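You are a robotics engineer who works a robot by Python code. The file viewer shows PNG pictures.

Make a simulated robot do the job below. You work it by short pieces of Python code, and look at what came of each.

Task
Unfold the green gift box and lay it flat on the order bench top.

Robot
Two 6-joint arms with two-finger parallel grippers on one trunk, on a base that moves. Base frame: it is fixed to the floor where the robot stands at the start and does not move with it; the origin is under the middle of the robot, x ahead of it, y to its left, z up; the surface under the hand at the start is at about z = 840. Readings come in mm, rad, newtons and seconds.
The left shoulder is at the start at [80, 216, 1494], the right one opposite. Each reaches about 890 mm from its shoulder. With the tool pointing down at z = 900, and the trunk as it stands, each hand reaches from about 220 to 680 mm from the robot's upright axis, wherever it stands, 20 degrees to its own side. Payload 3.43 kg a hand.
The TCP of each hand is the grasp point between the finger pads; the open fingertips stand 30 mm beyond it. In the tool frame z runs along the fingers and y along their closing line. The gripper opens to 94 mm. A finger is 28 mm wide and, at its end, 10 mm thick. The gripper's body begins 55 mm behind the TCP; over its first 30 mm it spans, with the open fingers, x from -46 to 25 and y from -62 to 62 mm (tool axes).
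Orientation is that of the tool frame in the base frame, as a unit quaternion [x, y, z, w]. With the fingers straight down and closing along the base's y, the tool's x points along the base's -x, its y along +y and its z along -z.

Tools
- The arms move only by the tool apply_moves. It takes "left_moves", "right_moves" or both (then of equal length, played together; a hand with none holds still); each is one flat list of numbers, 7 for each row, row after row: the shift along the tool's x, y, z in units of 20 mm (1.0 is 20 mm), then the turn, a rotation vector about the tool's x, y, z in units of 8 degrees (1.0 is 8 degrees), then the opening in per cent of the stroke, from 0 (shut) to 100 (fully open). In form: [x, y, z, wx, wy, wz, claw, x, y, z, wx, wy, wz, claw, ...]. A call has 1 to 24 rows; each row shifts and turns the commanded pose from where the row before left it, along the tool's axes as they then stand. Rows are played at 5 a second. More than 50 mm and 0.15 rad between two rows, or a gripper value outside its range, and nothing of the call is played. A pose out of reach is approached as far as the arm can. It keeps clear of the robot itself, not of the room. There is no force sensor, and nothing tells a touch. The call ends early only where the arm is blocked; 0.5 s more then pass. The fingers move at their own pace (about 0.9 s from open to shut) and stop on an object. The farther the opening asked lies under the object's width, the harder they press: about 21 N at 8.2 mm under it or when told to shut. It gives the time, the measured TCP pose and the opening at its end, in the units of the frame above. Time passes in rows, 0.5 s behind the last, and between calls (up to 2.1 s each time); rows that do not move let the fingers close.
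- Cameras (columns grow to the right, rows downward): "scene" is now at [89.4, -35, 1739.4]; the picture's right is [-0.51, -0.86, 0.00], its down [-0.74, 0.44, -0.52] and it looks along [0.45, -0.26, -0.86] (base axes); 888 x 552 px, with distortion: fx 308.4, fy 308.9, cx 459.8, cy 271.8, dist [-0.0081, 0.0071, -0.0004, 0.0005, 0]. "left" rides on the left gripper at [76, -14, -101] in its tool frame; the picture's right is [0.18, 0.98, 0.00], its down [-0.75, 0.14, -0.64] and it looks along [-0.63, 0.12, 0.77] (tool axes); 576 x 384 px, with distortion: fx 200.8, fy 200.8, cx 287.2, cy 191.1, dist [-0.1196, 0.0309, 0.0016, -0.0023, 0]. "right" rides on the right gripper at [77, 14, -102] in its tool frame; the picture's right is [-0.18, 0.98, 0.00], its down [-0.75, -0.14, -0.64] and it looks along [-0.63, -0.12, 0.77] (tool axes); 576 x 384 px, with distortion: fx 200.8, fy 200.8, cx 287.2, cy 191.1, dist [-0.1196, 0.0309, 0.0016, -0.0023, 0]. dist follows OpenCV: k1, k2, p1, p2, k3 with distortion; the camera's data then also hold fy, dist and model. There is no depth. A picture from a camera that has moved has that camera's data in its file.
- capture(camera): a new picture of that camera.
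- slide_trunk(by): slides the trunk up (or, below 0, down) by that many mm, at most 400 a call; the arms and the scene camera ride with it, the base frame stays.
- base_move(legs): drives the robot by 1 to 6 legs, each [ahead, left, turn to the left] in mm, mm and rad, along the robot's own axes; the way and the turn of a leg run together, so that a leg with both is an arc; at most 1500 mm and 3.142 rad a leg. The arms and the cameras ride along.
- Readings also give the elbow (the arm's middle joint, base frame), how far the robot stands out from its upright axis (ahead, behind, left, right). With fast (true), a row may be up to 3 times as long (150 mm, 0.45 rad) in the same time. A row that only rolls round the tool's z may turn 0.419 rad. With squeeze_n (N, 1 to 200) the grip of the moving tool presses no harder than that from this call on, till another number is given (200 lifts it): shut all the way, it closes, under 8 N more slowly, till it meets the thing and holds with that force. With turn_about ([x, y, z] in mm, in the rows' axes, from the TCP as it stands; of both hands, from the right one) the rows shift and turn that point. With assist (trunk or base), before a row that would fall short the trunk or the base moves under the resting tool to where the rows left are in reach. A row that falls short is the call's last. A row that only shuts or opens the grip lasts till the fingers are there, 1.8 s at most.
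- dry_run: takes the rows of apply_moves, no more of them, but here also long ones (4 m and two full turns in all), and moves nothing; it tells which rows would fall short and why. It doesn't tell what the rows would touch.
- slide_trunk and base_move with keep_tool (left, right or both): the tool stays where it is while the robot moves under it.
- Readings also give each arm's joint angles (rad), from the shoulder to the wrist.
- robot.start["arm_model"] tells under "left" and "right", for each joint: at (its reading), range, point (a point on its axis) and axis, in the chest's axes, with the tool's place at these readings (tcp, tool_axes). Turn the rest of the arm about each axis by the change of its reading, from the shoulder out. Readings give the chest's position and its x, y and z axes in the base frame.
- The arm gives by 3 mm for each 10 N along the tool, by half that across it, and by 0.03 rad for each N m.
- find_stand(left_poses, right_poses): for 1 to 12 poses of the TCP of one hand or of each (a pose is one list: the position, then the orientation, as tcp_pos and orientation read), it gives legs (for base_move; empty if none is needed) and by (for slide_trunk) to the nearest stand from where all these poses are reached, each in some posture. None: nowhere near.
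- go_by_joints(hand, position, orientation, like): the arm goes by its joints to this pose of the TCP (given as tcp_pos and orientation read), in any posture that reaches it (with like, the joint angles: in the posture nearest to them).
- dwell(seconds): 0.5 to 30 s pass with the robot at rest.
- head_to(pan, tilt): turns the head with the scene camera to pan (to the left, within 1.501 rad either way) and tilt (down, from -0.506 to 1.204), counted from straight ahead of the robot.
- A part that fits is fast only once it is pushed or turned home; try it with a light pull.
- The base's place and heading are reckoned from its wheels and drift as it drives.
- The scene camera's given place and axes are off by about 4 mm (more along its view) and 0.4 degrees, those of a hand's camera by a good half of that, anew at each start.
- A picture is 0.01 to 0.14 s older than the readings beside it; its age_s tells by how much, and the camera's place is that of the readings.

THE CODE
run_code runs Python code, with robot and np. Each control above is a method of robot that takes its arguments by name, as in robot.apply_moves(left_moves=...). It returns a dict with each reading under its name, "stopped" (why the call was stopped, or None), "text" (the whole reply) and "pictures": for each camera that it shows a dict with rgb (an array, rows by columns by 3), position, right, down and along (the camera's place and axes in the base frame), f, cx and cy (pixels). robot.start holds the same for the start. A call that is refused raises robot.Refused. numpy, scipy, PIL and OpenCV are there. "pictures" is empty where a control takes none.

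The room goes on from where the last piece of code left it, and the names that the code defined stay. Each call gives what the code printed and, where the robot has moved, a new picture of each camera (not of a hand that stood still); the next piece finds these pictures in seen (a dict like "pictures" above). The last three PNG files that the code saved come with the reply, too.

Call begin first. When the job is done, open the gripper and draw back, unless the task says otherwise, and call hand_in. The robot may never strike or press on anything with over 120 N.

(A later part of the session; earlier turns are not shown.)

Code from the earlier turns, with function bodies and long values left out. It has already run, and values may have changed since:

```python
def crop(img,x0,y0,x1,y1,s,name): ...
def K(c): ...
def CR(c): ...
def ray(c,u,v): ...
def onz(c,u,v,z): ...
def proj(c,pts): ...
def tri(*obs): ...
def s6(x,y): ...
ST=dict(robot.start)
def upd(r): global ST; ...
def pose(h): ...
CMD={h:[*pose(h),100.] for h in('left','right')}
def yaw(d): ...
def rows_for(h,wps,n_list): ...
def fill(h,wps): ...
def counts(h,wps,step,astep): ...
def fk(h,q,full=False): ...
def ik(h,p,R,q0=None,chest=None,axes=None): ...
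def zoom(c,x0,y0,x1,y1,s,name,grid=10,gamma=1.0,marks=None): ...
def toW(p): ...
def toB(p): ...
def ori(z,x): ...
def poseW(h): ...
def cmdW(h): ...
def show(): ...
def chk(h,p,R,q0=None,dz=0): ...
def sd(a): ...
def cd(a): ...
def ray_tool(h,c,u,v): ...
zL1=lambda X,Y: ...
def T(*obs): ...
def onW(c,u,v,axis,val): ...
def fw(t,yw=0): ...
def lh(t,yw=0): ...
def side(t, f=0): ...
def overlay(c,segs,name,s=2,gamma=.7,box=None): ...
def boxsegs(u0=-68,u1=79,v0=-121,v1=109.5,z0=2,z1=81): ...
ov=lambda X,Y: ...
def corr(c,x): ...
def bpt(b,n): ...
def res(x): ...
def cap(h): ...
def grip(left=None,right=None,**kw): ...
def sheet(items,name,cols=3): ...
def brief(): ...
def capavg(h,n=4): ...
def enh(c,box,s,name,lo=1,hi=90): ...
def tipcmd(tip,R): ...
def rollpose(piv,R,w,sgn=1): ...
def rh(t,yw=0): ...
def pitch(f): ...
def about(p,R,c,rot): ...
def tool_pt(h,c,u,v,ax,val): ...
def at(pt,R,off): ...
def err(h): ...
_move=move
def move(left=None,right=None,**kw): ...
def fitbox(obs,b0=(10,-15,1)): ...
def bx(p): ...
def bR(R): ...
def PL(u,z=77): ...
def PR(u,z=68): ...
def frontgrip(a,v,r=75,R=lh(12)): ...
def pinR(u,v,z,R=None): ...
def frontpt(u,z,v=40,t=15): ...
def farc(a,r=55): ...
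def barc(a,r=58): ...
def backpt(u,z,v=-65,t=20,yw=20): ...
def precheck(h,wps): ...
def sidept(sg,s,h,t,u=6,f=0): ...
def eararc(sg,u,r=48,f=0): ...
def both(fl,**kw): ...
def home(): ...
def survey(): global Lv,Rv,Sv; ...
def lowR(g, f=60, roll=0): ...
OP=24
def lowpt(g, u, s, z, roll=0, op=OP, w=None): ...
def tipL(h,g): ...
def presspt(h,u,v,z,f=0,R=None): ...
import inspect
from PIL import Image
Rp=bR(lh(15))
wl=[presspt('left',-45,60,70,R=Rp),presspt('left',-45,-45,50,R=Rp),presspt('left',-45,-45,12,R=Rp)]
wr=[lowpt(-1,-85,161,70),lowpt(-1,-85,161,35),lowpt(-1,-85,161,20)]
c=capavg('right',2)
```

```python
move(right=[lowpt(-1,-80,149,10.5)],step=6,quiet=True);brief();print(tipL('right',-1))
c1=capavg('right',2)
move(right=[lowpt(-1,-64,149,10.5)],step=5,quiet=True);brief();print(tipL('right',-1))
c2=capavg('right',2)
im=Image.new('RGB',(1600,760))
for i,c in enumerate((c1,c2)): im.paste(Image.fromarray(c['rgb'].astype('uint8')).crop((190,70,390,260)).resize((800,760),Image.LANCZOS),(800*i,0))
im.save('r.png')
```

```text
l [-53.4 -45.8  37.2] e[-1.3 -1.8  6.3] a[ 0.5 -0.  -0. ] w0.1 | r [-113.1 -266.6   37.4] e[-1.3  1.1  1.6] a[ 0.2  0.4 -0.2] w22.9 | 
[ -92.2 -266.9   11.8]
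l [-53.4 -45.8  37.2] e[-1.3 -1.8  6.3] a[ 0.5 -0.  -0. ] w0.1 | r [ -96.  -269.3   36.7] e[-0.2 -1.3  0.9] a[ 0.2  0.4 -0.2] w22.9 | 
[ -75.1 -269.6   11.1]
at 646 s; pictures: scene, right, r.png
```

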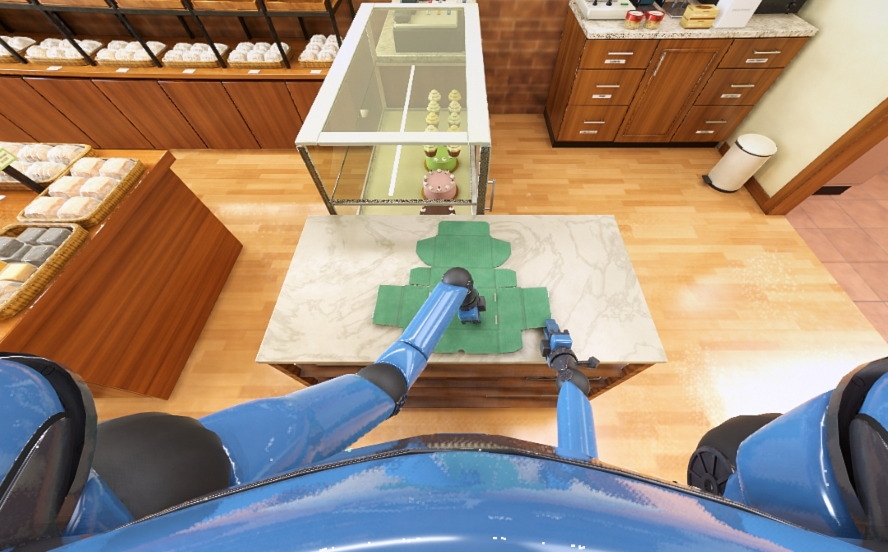

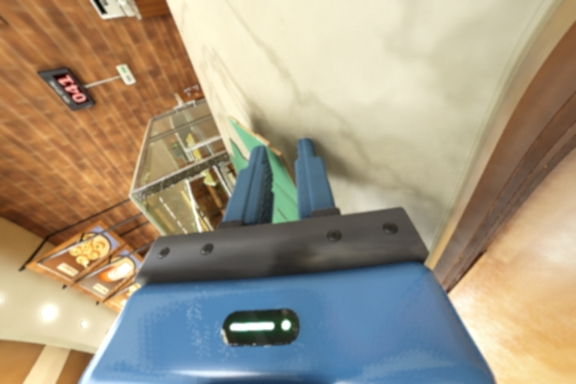

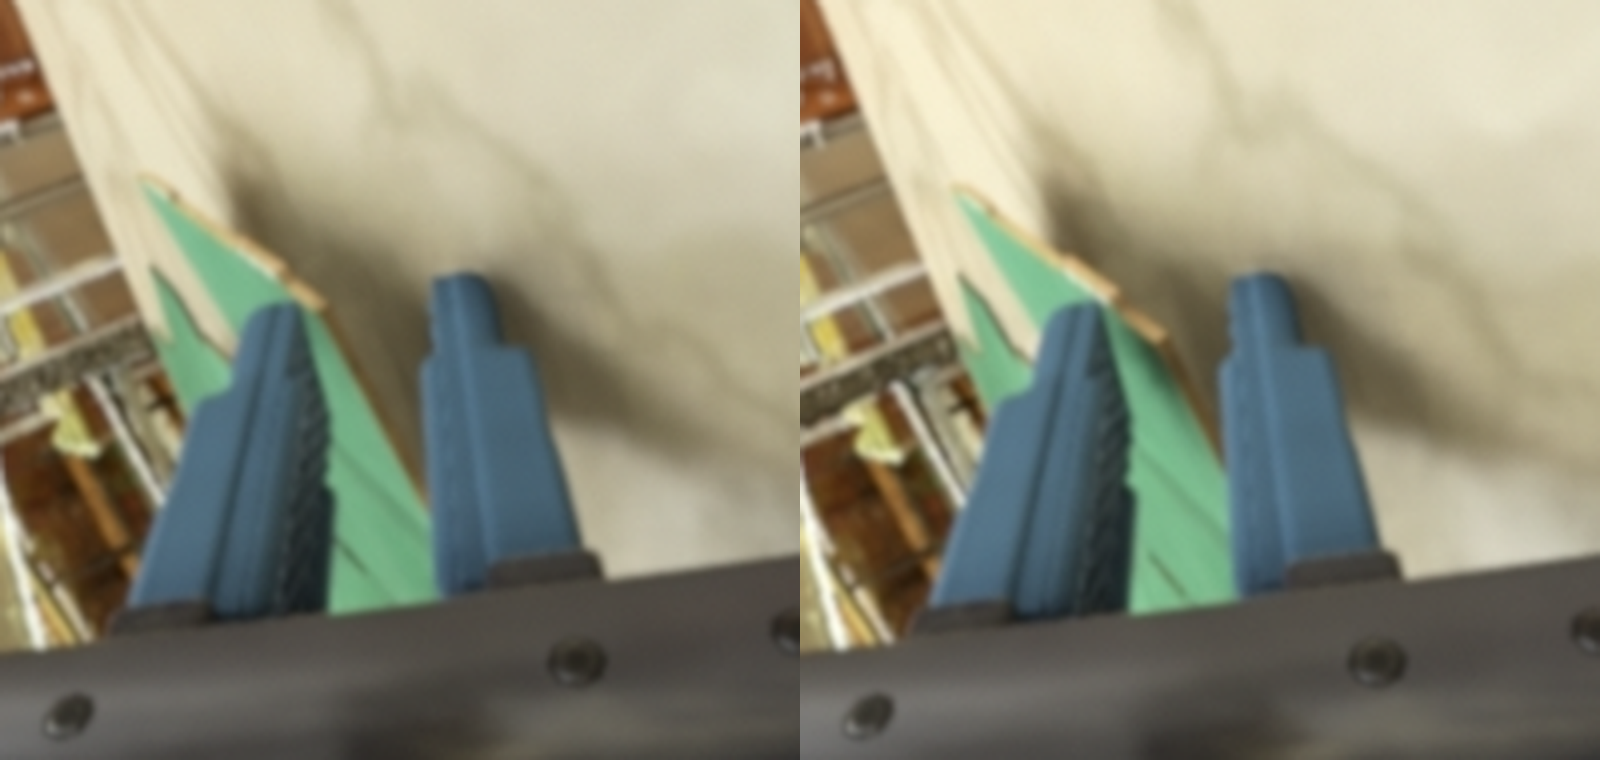

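```python
grip(right=6,quiet=True);brief()
c1=capavg('right',2)
move(right=[lowpt(-1,-62,149,9,roll=-4,op=3)],step=4,astep=2,quiet=True);brief()
c2=capavg('right',2);l2=capavg('left',2)
im=Image.new('RGB',(1600,760))
for i,c in enumerate((c1,c2)): im.paste(Image.fromarray(c['rgb'].astype('uint8')).crop((190,70,390,260)).resize((800,760),Image.LANCZOS),(800*i,0))
im.save('r.png')
s=capavg('scene',2)
Image.fromarray(s['rgb'].astype('uint8')).crop((350,200,620,380)).resize((1350,900),Image.LANCZOS).save('s.png')
```

```text
l [-53.2 -45.9  37.2] e[-1.1 -1.8  6.3] a[ 0.5 -0.  -0. ] w0.1 | r [ -97.5 -267.8   35.7] e[-1.7  0.2 -0.1] a[ 0.1  0.1 -0.2] w7.6 | 
l [-51.  -46.9  38.4] e[ 1.1 -2.8  7.5] a[ 0.2 -0.2 -0. ] w0.1 | r [ -93.8 -269.    34.6] e[0.1 0.7 0.4] a[-0.2  0.3  0.3] w6.2 |
at 648 s; pictures: scene, right, r.png, s.png
```

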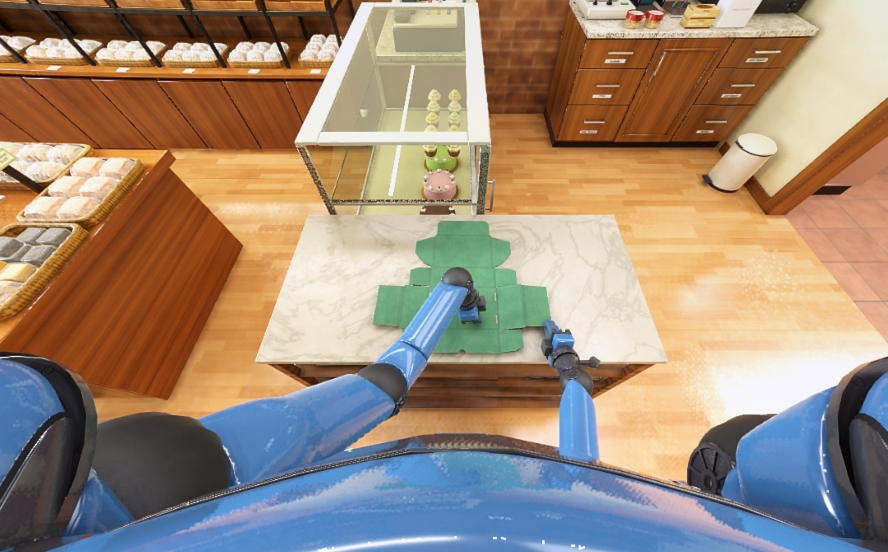

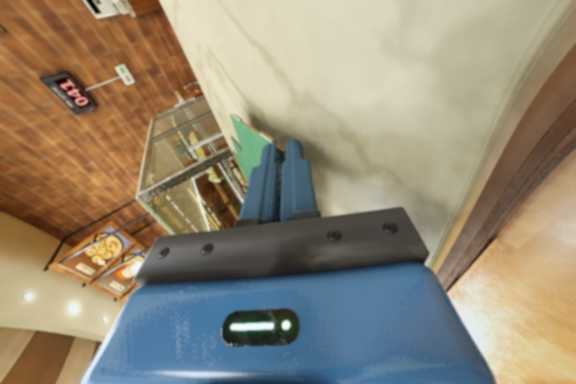

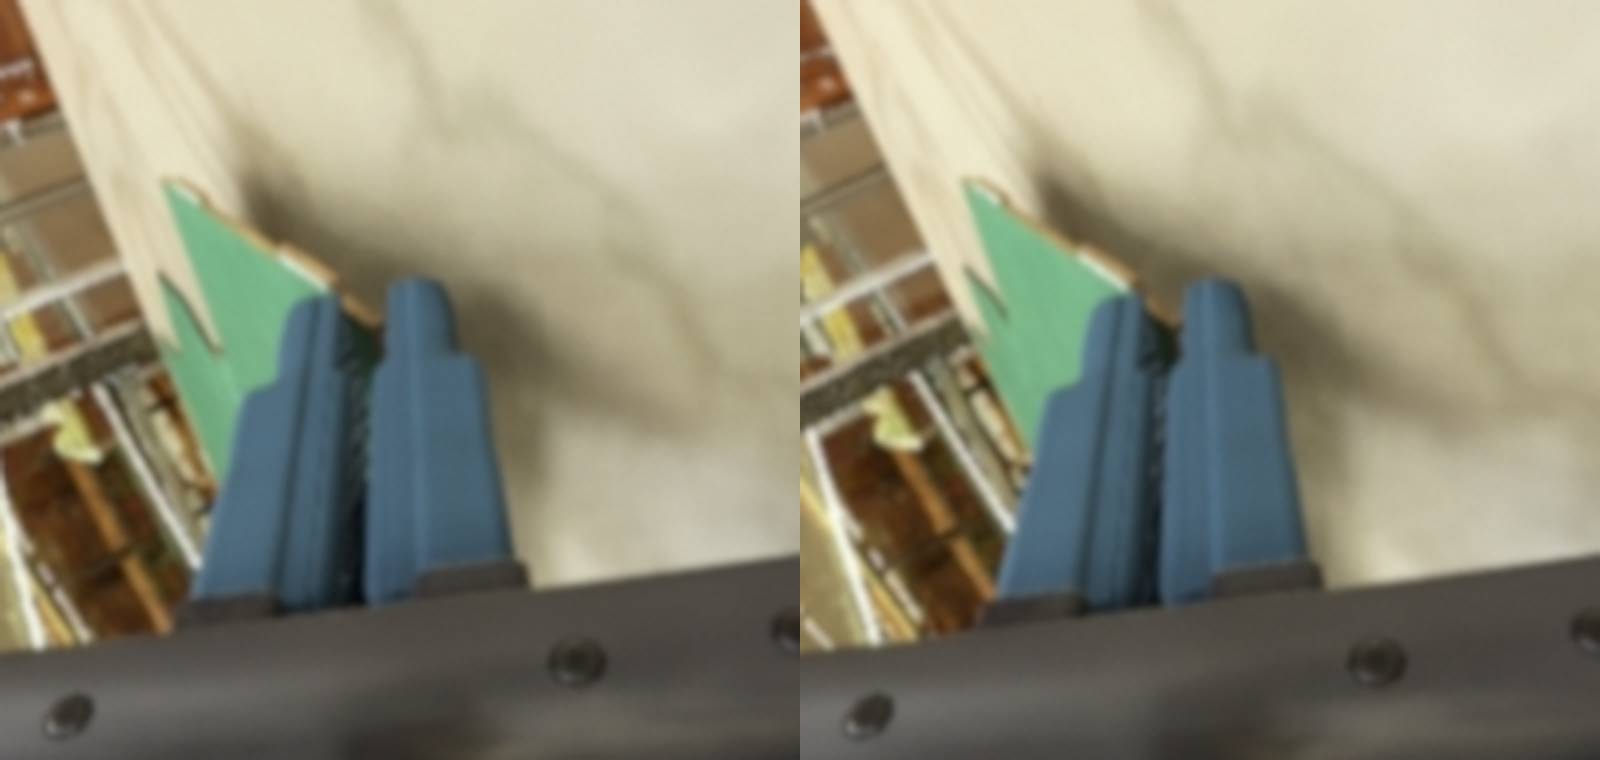

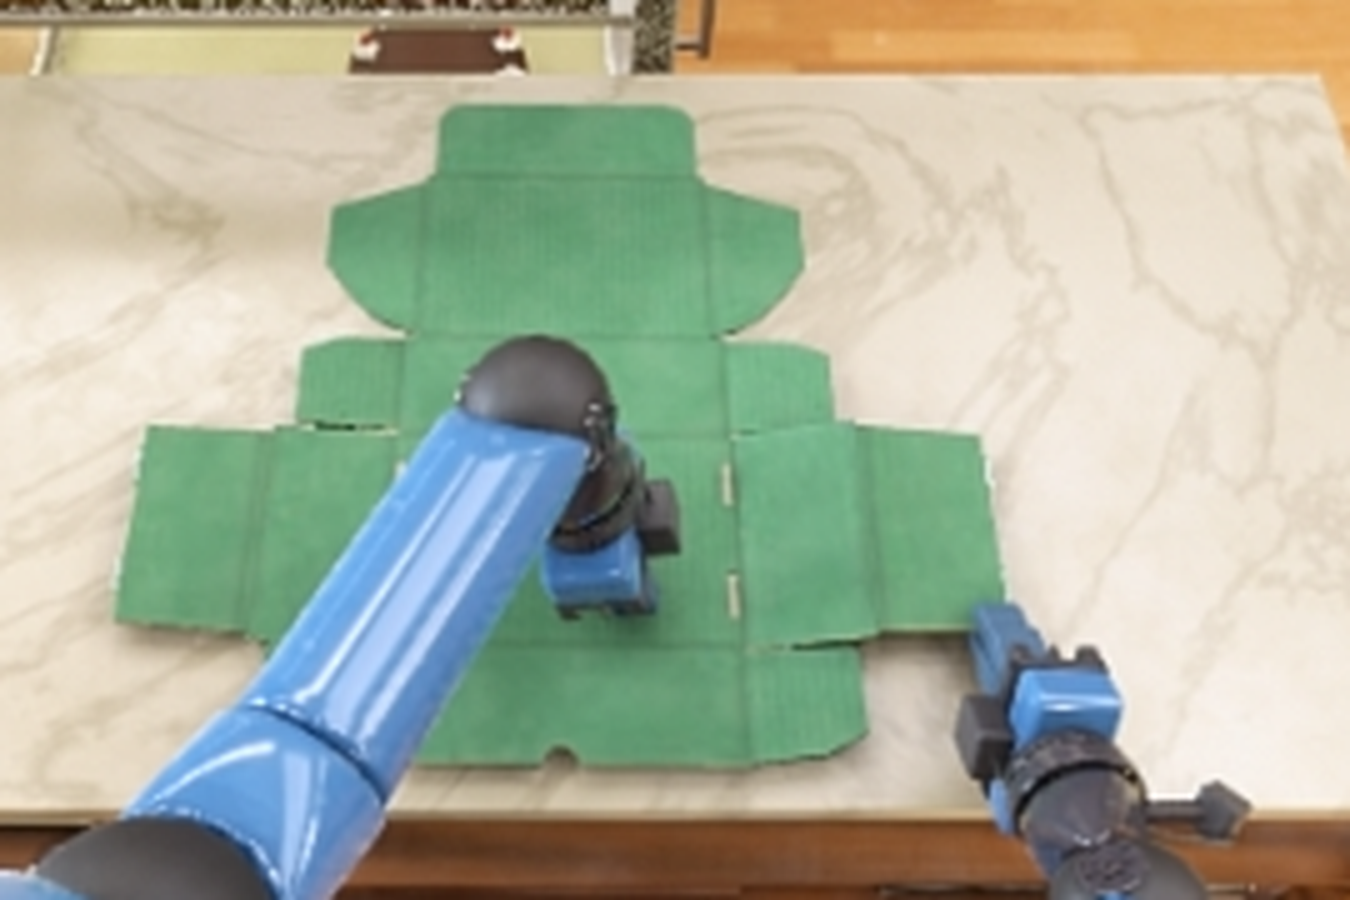

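```python
upd(robot.dwell(seconds=25))
move(right=[lowpt(-1,-63,149,10.5,op=8)],step=4,astep=2,quiet=True)
grip(right=OP,quiet=True);brief()
c1=capavg('right',2)
move(right=[lowpt(-1,-85,151,11)],step=6,quiet=True)
move(right=[lowpt(-1,-92,161,25)],step=10,quiet=True);brief()
c2=capavg('right',2)
im=Image.new('RGB',(1600,760))
for i,c in enumerate((c1,c2)): im.paste(Image.fromarray(c['rgb'].astype('uint8')).crop((190,70,390,260)).resize((800,760),Image.LANCZOS),(800*i,0))
im.save('r.png')
s=capavg('scene',2)
Image.fromarray(s['rgb'].astype('uint8')).crop((350,200,620,380)).resize((1350,900),Image.LANCZOS).save('s.png')
```

```text
l [-51.  -47.1  38.4] e[ 1.1 -3.   7.5] a[ 0.3 -0.3  0. ] w0.1 | r [ -96.4 -269.2   36.5] e[-1.6 -1.3  0.7] a[ 0.2 -0.1 -0.1] w22.7 | 
l [-51.  -47.1  38.4] e[ 1.1 -3.   7.5] a[ 0.3 -0.3  0. ] w0.1 | r [-124.2 -279.4   50.9] e[-0.2  0.   0.6] a[ 0.2 -0.1 -0.1] w22.7 |
at 677 s; pictures: scene, right, r.png, s.png
```

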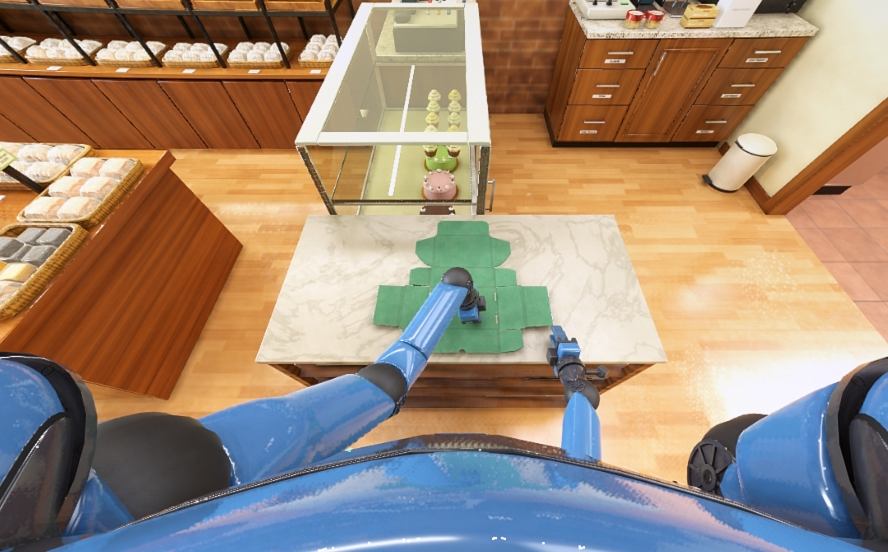

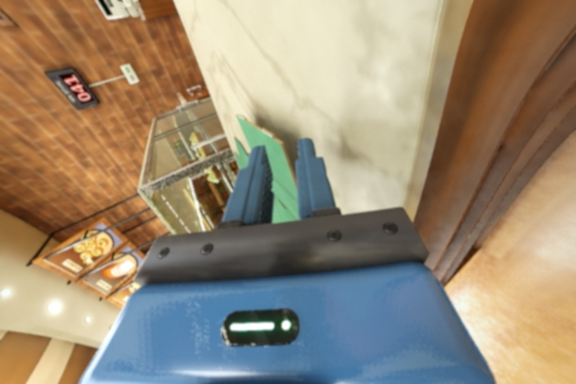

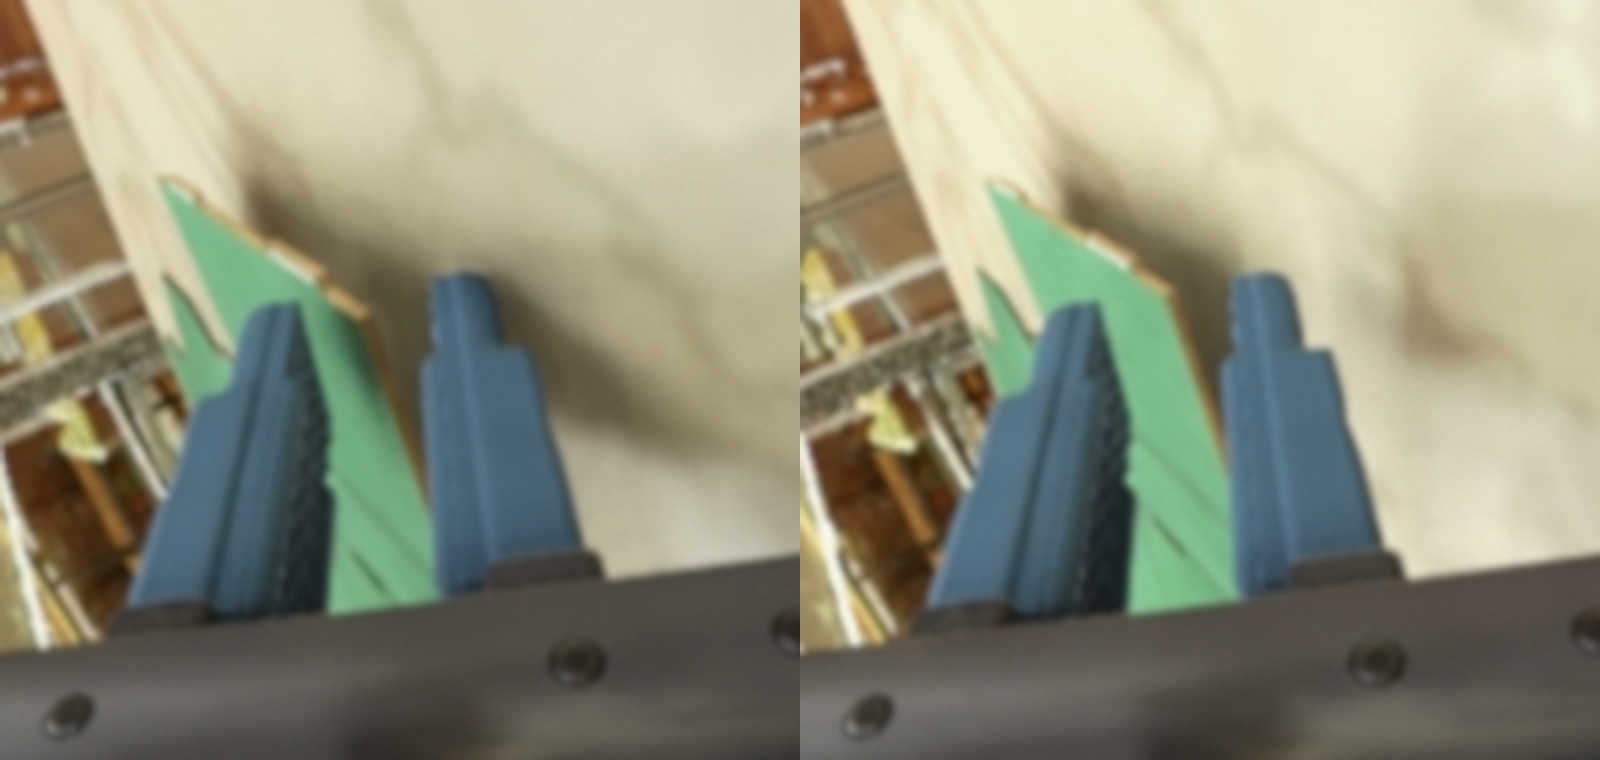

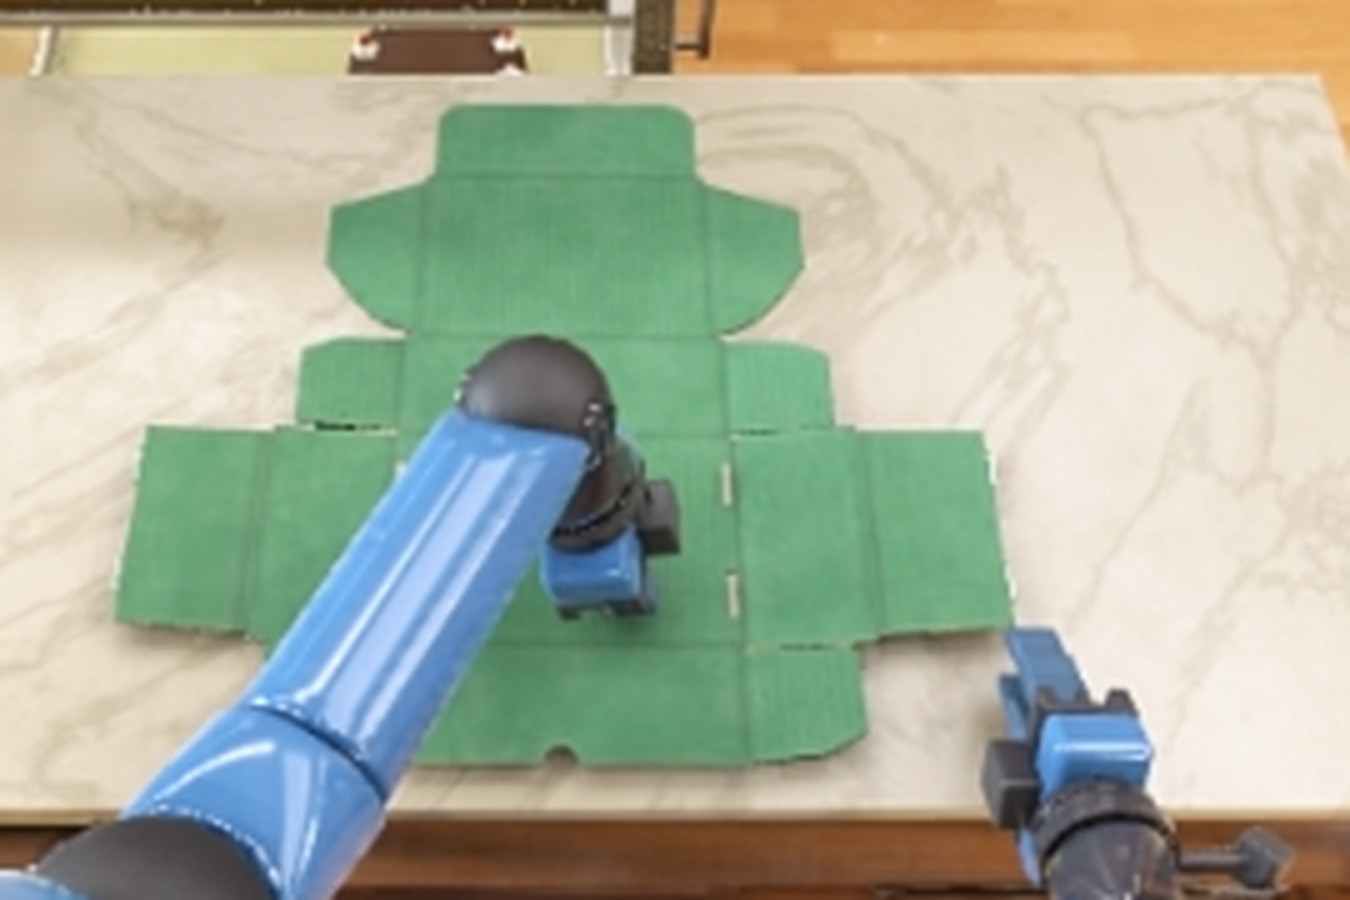

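```python
wr=[lowpt(-1,-92,170,80),([-80,-320,120],pitch(35)*rh(0,-35),0),([-40,-270,110],pitch(15)*rh(0,-15),0),sidept(-1,72,45,0,u=0),sidept(-1,72,15,0,u=0)]
r=move(right=wr[:3],dry=True)
r=move(right=wr,dry=True,step=45,astep=8)
print(precheck('right',wr))
```

```text
right hand would fall short: row 2 (row 2: the arm would meet the robot's body; short by 26.0 mm and 0.0 rad; another posture of the arm reaches the last pose; with assist the robot looks for a place from which the rows are in reach)
right hand would fall short: row 2 (row 2: the arm would meet the robot's body; short by 26.0 mm and 0.0 rad; another posture of the arm reaches the last pose; with assist the robot looks for a place from which the rows are in reach)
True
at 677 s; pictures: scene
```

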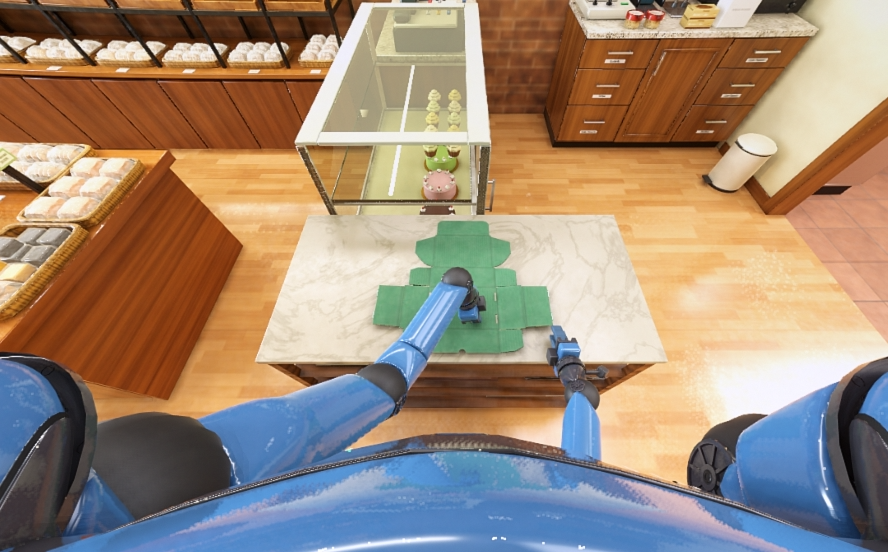

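```python
print(ST['chest position'],ST['right_elbow'],ST['right_joint angles'])
for wr in ([lowpt(-1,-84,170,36),lowpt(-1,-60,180,60),([-50,-300,110],pitch(35)*rh(0,-10),0),([-30,-250,100],pitch(12)*rh(0,0),0),sidept(-1,72,45,0,u=0),sidept(-1,72,15,0,u=0)],):
    r=move(right=wr,dry=True,step=45,astep=8)
```

```text
[151.4, 122.6, 1482.1] [101.9, -48.2, 1133.2] [0.346, -0.403, 0.0, 1.623, 0.977, -0.34, -2.684]
every row is in reach
at 677 s; pictures: scene
```

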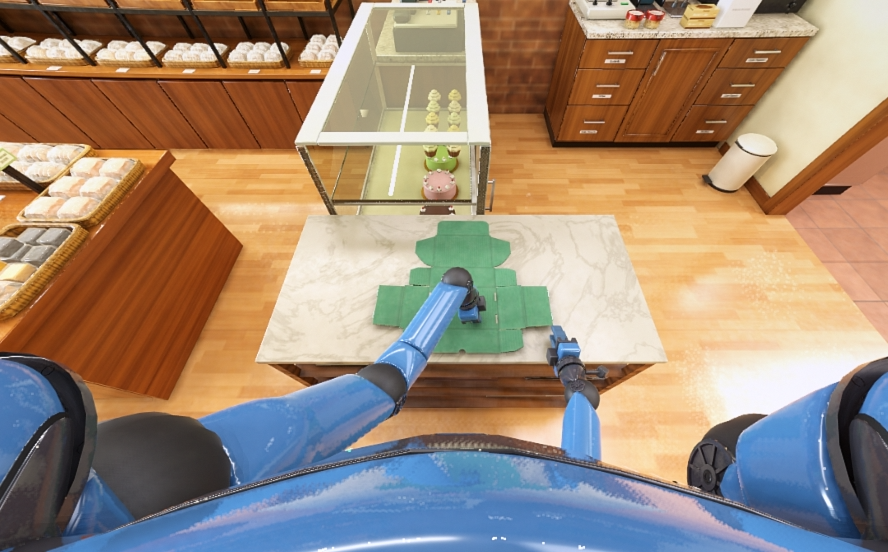

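```python
move(right=wr,quiet=True);brief()
move(right=[sidept(-1,72,-4,0,u=0)],step=5,quiet=True);brief()
upd(robot.dwell(seconds=15))
move(right=[sidept(-1,72,30,0,u=0)],step=10,quiet=True)
move(left=[presspt('left',-45,-45,40,R=Rp),presspt('left',-20,90,50,R=bR(lh(0)))],quiet=True);brief()
```

```text
l [-51.  -47.1  38.4] e[ 1.1 -3.   7.5] a[ 0.3 -0.3  0. ] w0.1 | r [  -9.3 -180.1   46.5] e[-0.1  0.2  0.5] a[ 0.2  0.  -0.3] w0.2 | 
l [-52.8 -45.2  37.3] e[-0.7 -1.2  6.4] a[-0.1 -0.6 -0. ] w0.1 | r [  -8.8 -179.9   34.4] e[0.4 0.4 7.4] a[ 0.1  0.1 -0.3] w0.2 | 
l [-25.4  82.6  81.5] e[-0.3  0.1  0.5] a[-0.1  0.1  0.1] w0.1 | r [  -8.3 -181.2   60.1] e[ 0.9 -0.9 -0.9] a[ 0.1  0.2 -0.3] w0.2 |
at 700 s; pictures: scene, right, left
```

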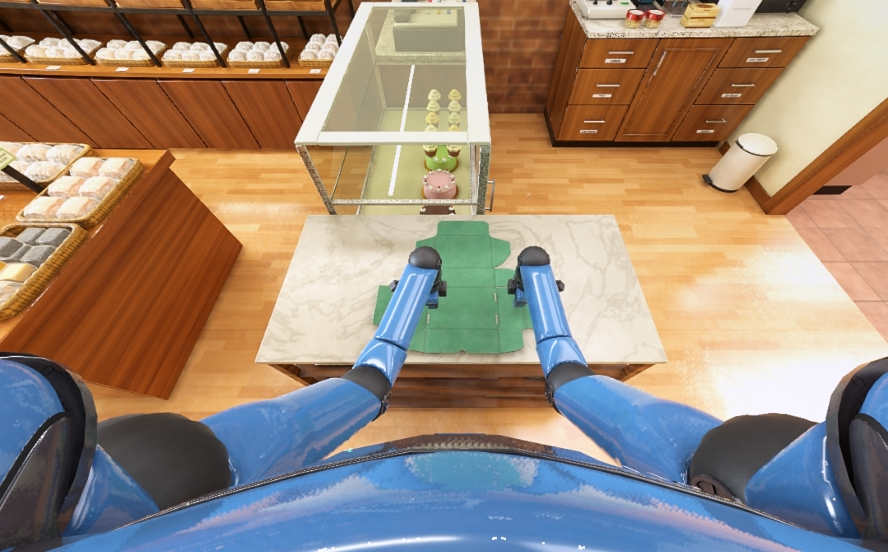

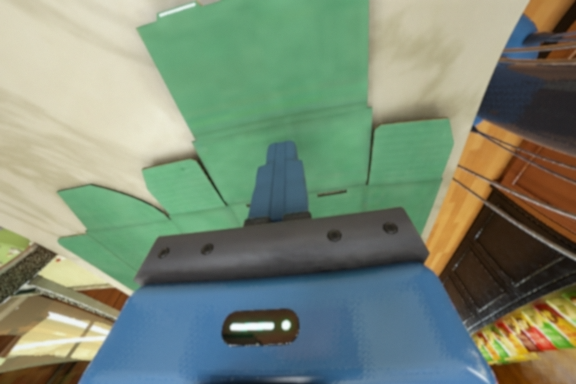

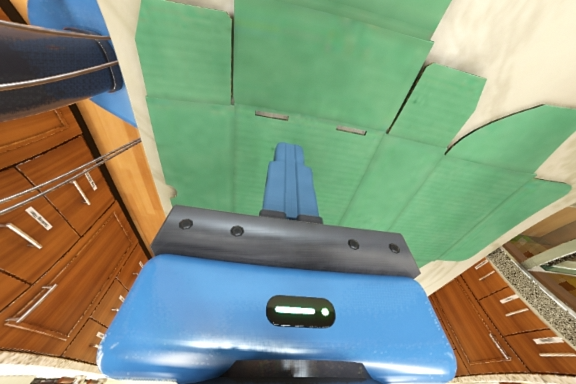

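```python
move(left=[sidept(1,12,20,0,u=0)],right=[sidept(-1,12,20,0,u=0)],quiet=True)
move(left=[sidept(1,12,-5,0,u=0)],right=[sidept(-1,12,-5,0,u=0)],step=6,quiet=True);brief()
upd(robot.dwell(seconds=10))
move(left=[sidept(1,12,50,0,u=0)],right=[sidept(-1,12,50,0,u=0)],step=15,quiet=True)
home();upd(robot.dwell(seconds=5));survey();brief()
Image.fromarray(Sv['rgb'].astype('uint8')).crop((350,200,620,380)).resize((1350,900),Image.LANCZOS).save('s.png')
Image.fromarray(Lv['rgb'].astype('uint8')).crop((0,0,288,216)).resize((1152,864),Image.LANCZOS).save('l.png')
Image.fromarray(Rv['rgb'].astype('uint8')).crop((288,0,576,216)).resize((1152,864),Image.LANCZOS).save('r.png')
```

```text
l [ -4.6 105.4  34.9] e[0.1 0.8 8.9] a[-0.1 -0.7  0.1] w0.1 | r [  -6.9 -120.2   33.6] e[1.4 0.1 7.6] a[ 0.1 -0.2 -0.2] w0.2 | 
l [-70.8 369.3 132.2] e[-0.8 -0.7  2.2] a[ 0.3  0.1 -0.4] w0.1 | r [ -69.8 -381.8  129.4] e[ 0.2 -1.8 -0.6] a[ 0.2 -0.   0.1] w0.2 |
at 723 s; pictures: scene, right, left, s.png, l.png, r.png
```

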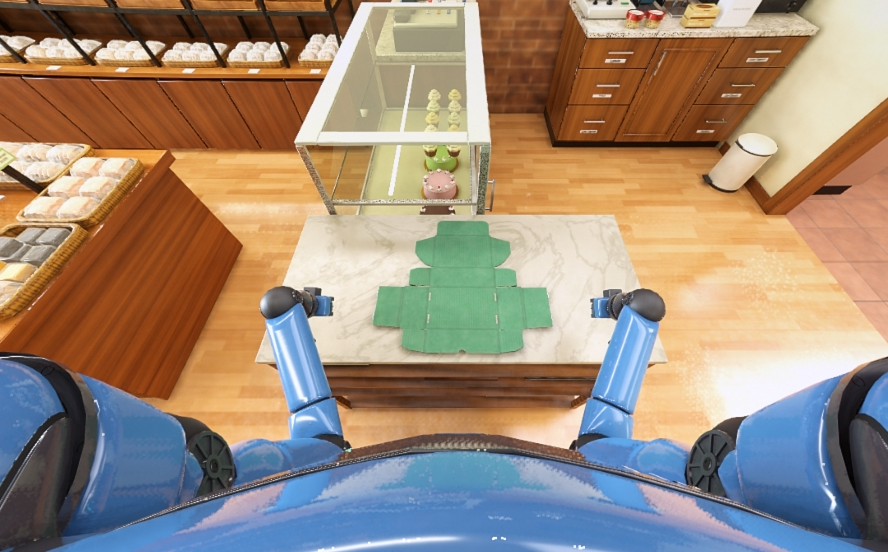

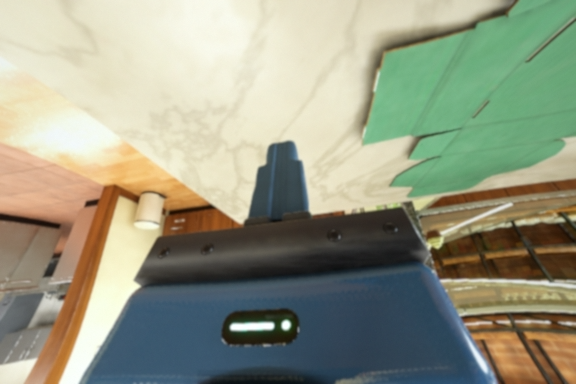

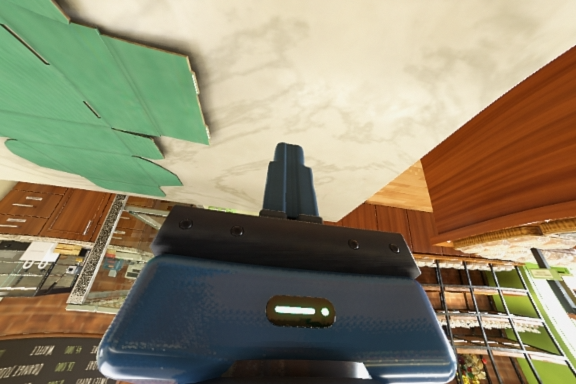

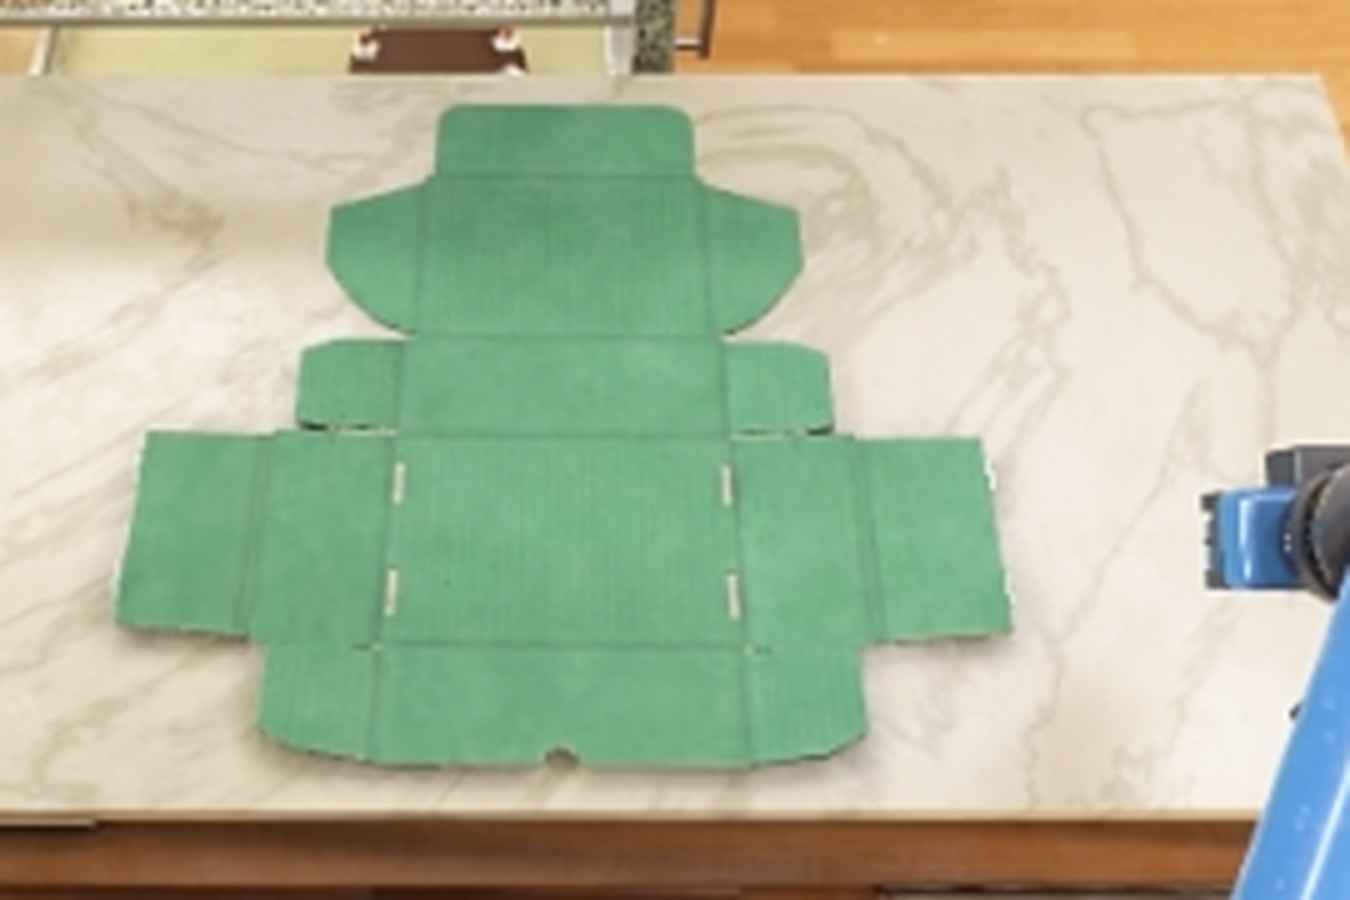

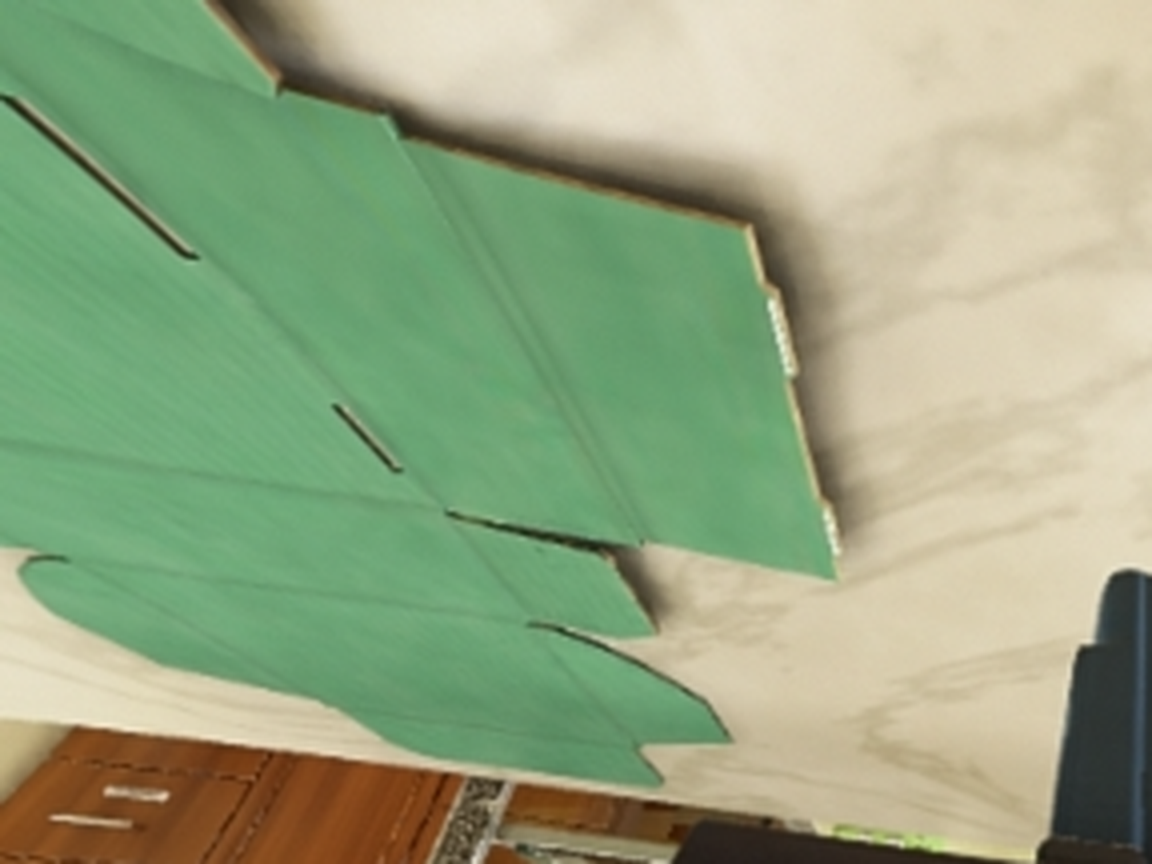

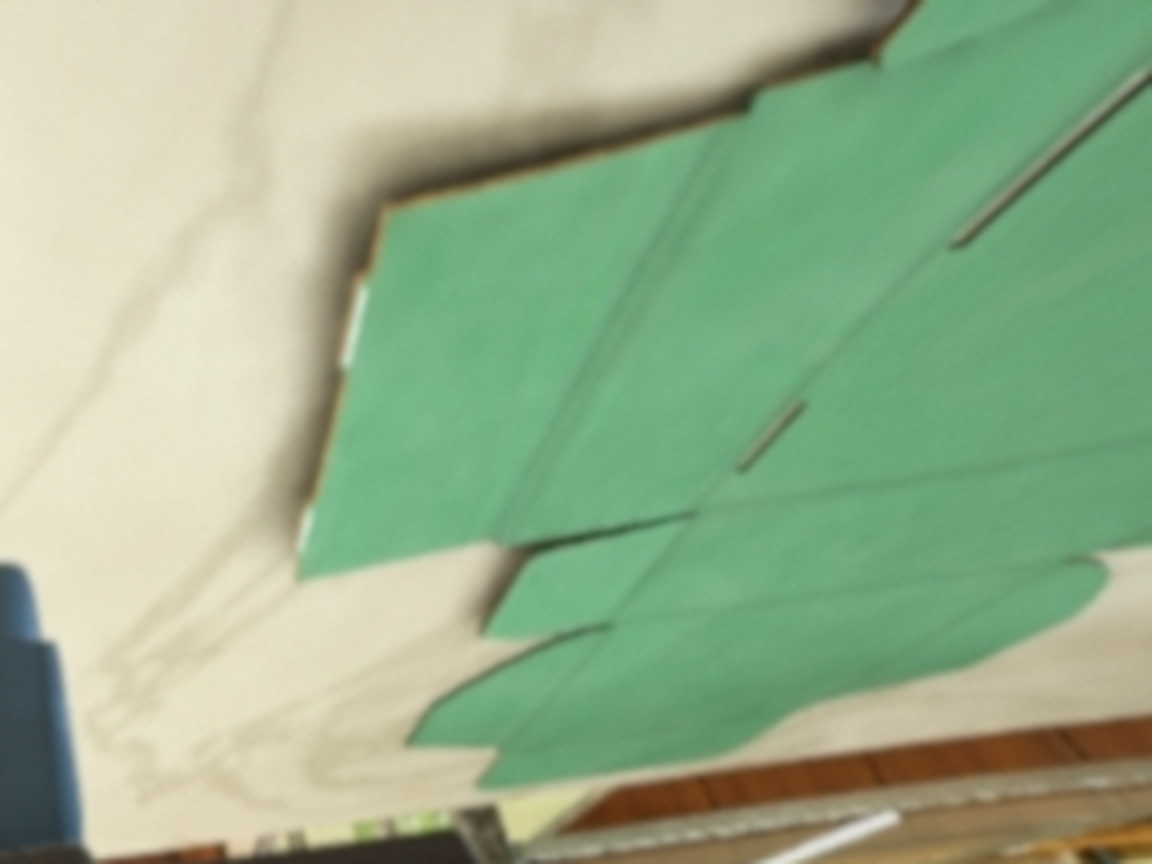

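```python
def S_(x,y): return (Sv,350+x/5-.5,200+y/5-.5)
def L_(x,y): return (Lv,x/4-.5,y/4-.5)
def R_(x,y): return (Rv,288+x/4-.5,y/4-.5)
for n,a,b in [('R near',S_(1014,631),R_(388,211)),('R far',S_(980,437),R_(299,581)),('L near',S_(117,626),L_(748,229)),('L far',S_(147,430),L_(836,579)),
  ('R back ear',S_(833,424),R_(527,553)),('L back ear',S_(297,420),L_(609,557)),('R base corner',S_(733,434),R_(695,514)),('L base corner',S_(396,433),L_(446,513)),
  ('R lid flap',S_(798,211),R_(407,744)),('L lid flap',S_(331,209),L_(733,741)),('R wall',S_(880,639),R_(757,95)),('L wall',S_(246,636),L_(390,118))]:
    print(n,T(a,b))
```

```text
R near (array([ -74.2, -281. ,   16.3]), [0.2, 0.2])
R far (array([  61.6, -280. ,   15.7]), [0.0, 0.0])
L near (array([-72.6, 264.9,  12.6]), [1.1, 1.1])
L far (array([ 61.2, 264.6,  15.2]), [1.8, 1.8])
R back ear (array([  75.3, -186.2,    7.6]), [0.2, 0.2])
L back ear (array([ 75.6, 169.5,   7.2]), [0.4, 0.4])
R base corner (array([  69.4, -120. ,    4. ]), [0.1, 0.1])
L base corner (array([ 70.2, 103.9,   0.1]), [0.5, 0.5])
R lid flap (array([ 259.7, -178.4,    1. ]), [0.4, 0.4])
L lid flap (array([259.2, 162.4,  -1.2]), [1.7, 1.7])
R wall (array([ -78.3, -200.7,    7.6]), [1.8, 1.8])
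L wall (array([-78.2, 186.2,   5.8]), [1.3, 1.3])
at 723 s; pictures: none, as the robot has not moved
```

```python
S0=Sv
move(left=[([-85,400,150],fw(28),100)],right=[([-85,-410,150],fw(28),100)],quiet=True)
grip(left=100,right=100,quiet=True)
upd(robot.dwell(seconds=30));survey();brief()
Image.fromarray(Sv['rgb'].astype('uint8')).crop((350,200,620,380)).resize((1350,900),Image.LANCZOS).save('s.png')
def gm(c):
    a=c['rgb'].astype(float)[215:362,360:570];return (a[...,1]>a[...,0]+25)
m0,m1=gm(S0),gm(Sv);print(m0.sum(),m1.sum(),(m0^m1).sum())
```

```text
l [-84.8 398.5 151.6] e[ 0.2 -1.5  1.6] a[ 0.1 -0.2 -0.1] w93.5 | r [ -84.9 -409.6  148.9] e[ 0.1  0.4 -1.1] a[ 0.3  0.3 -0.1] w93.7 | 
15264 15267 35
at 754 s; pictures: scene, right, left, s.png
```

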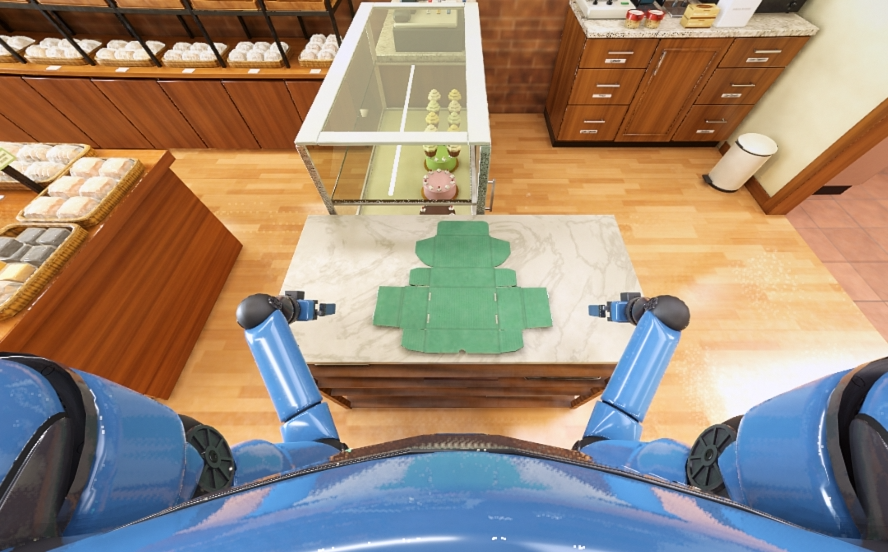

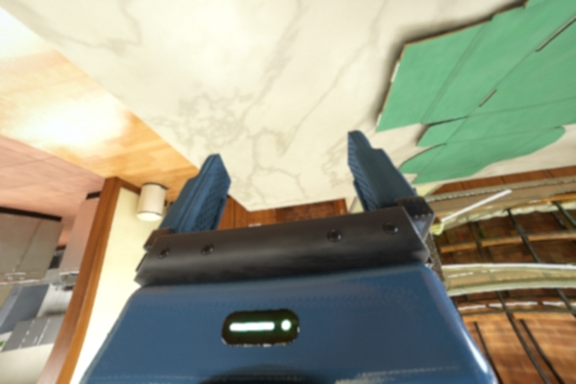

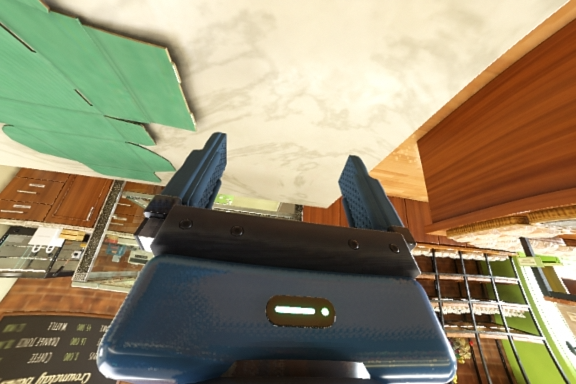

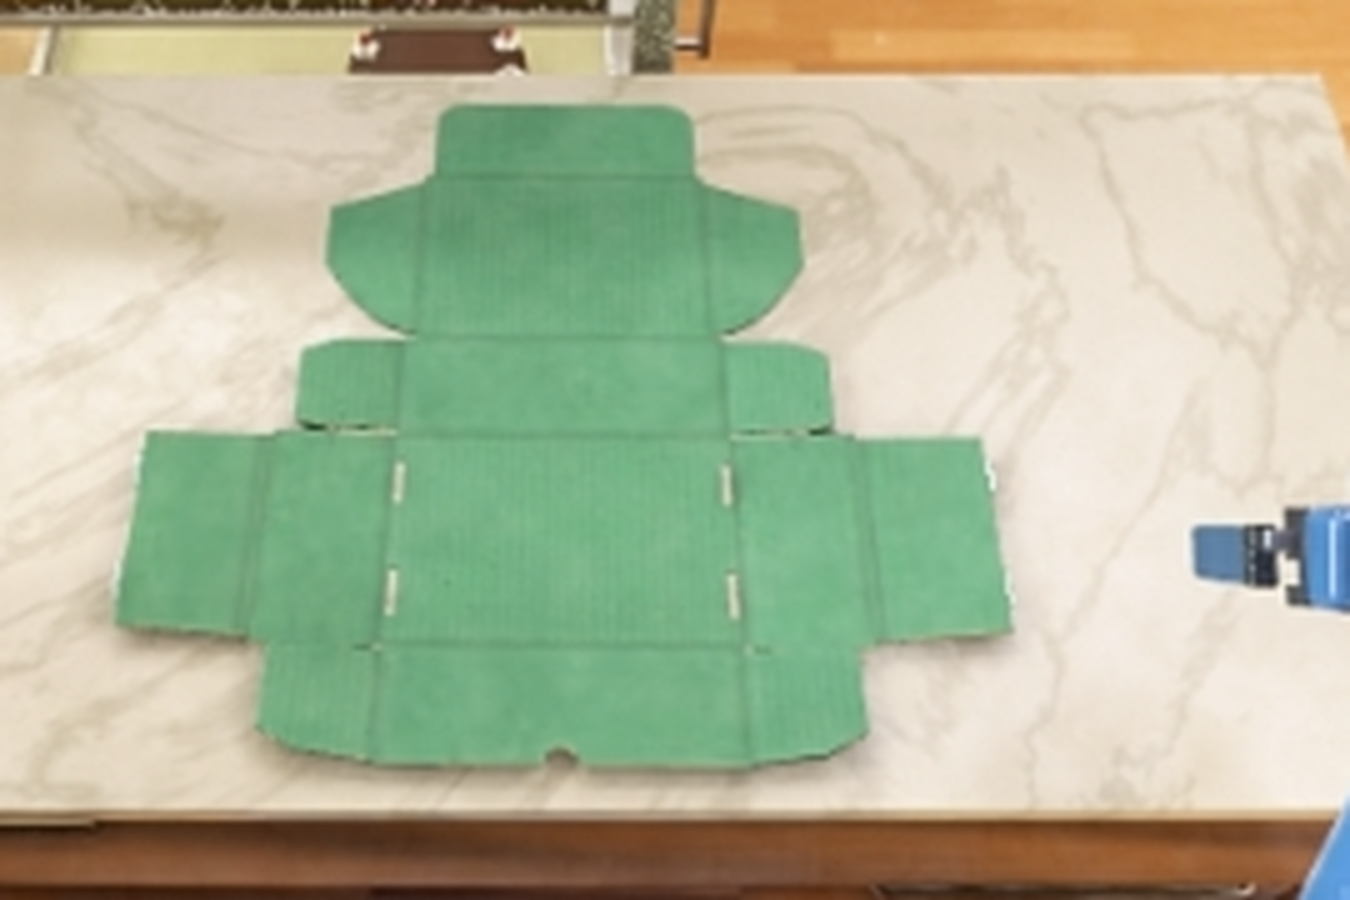

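Request:
hand_in()

```text
Handed in.
```

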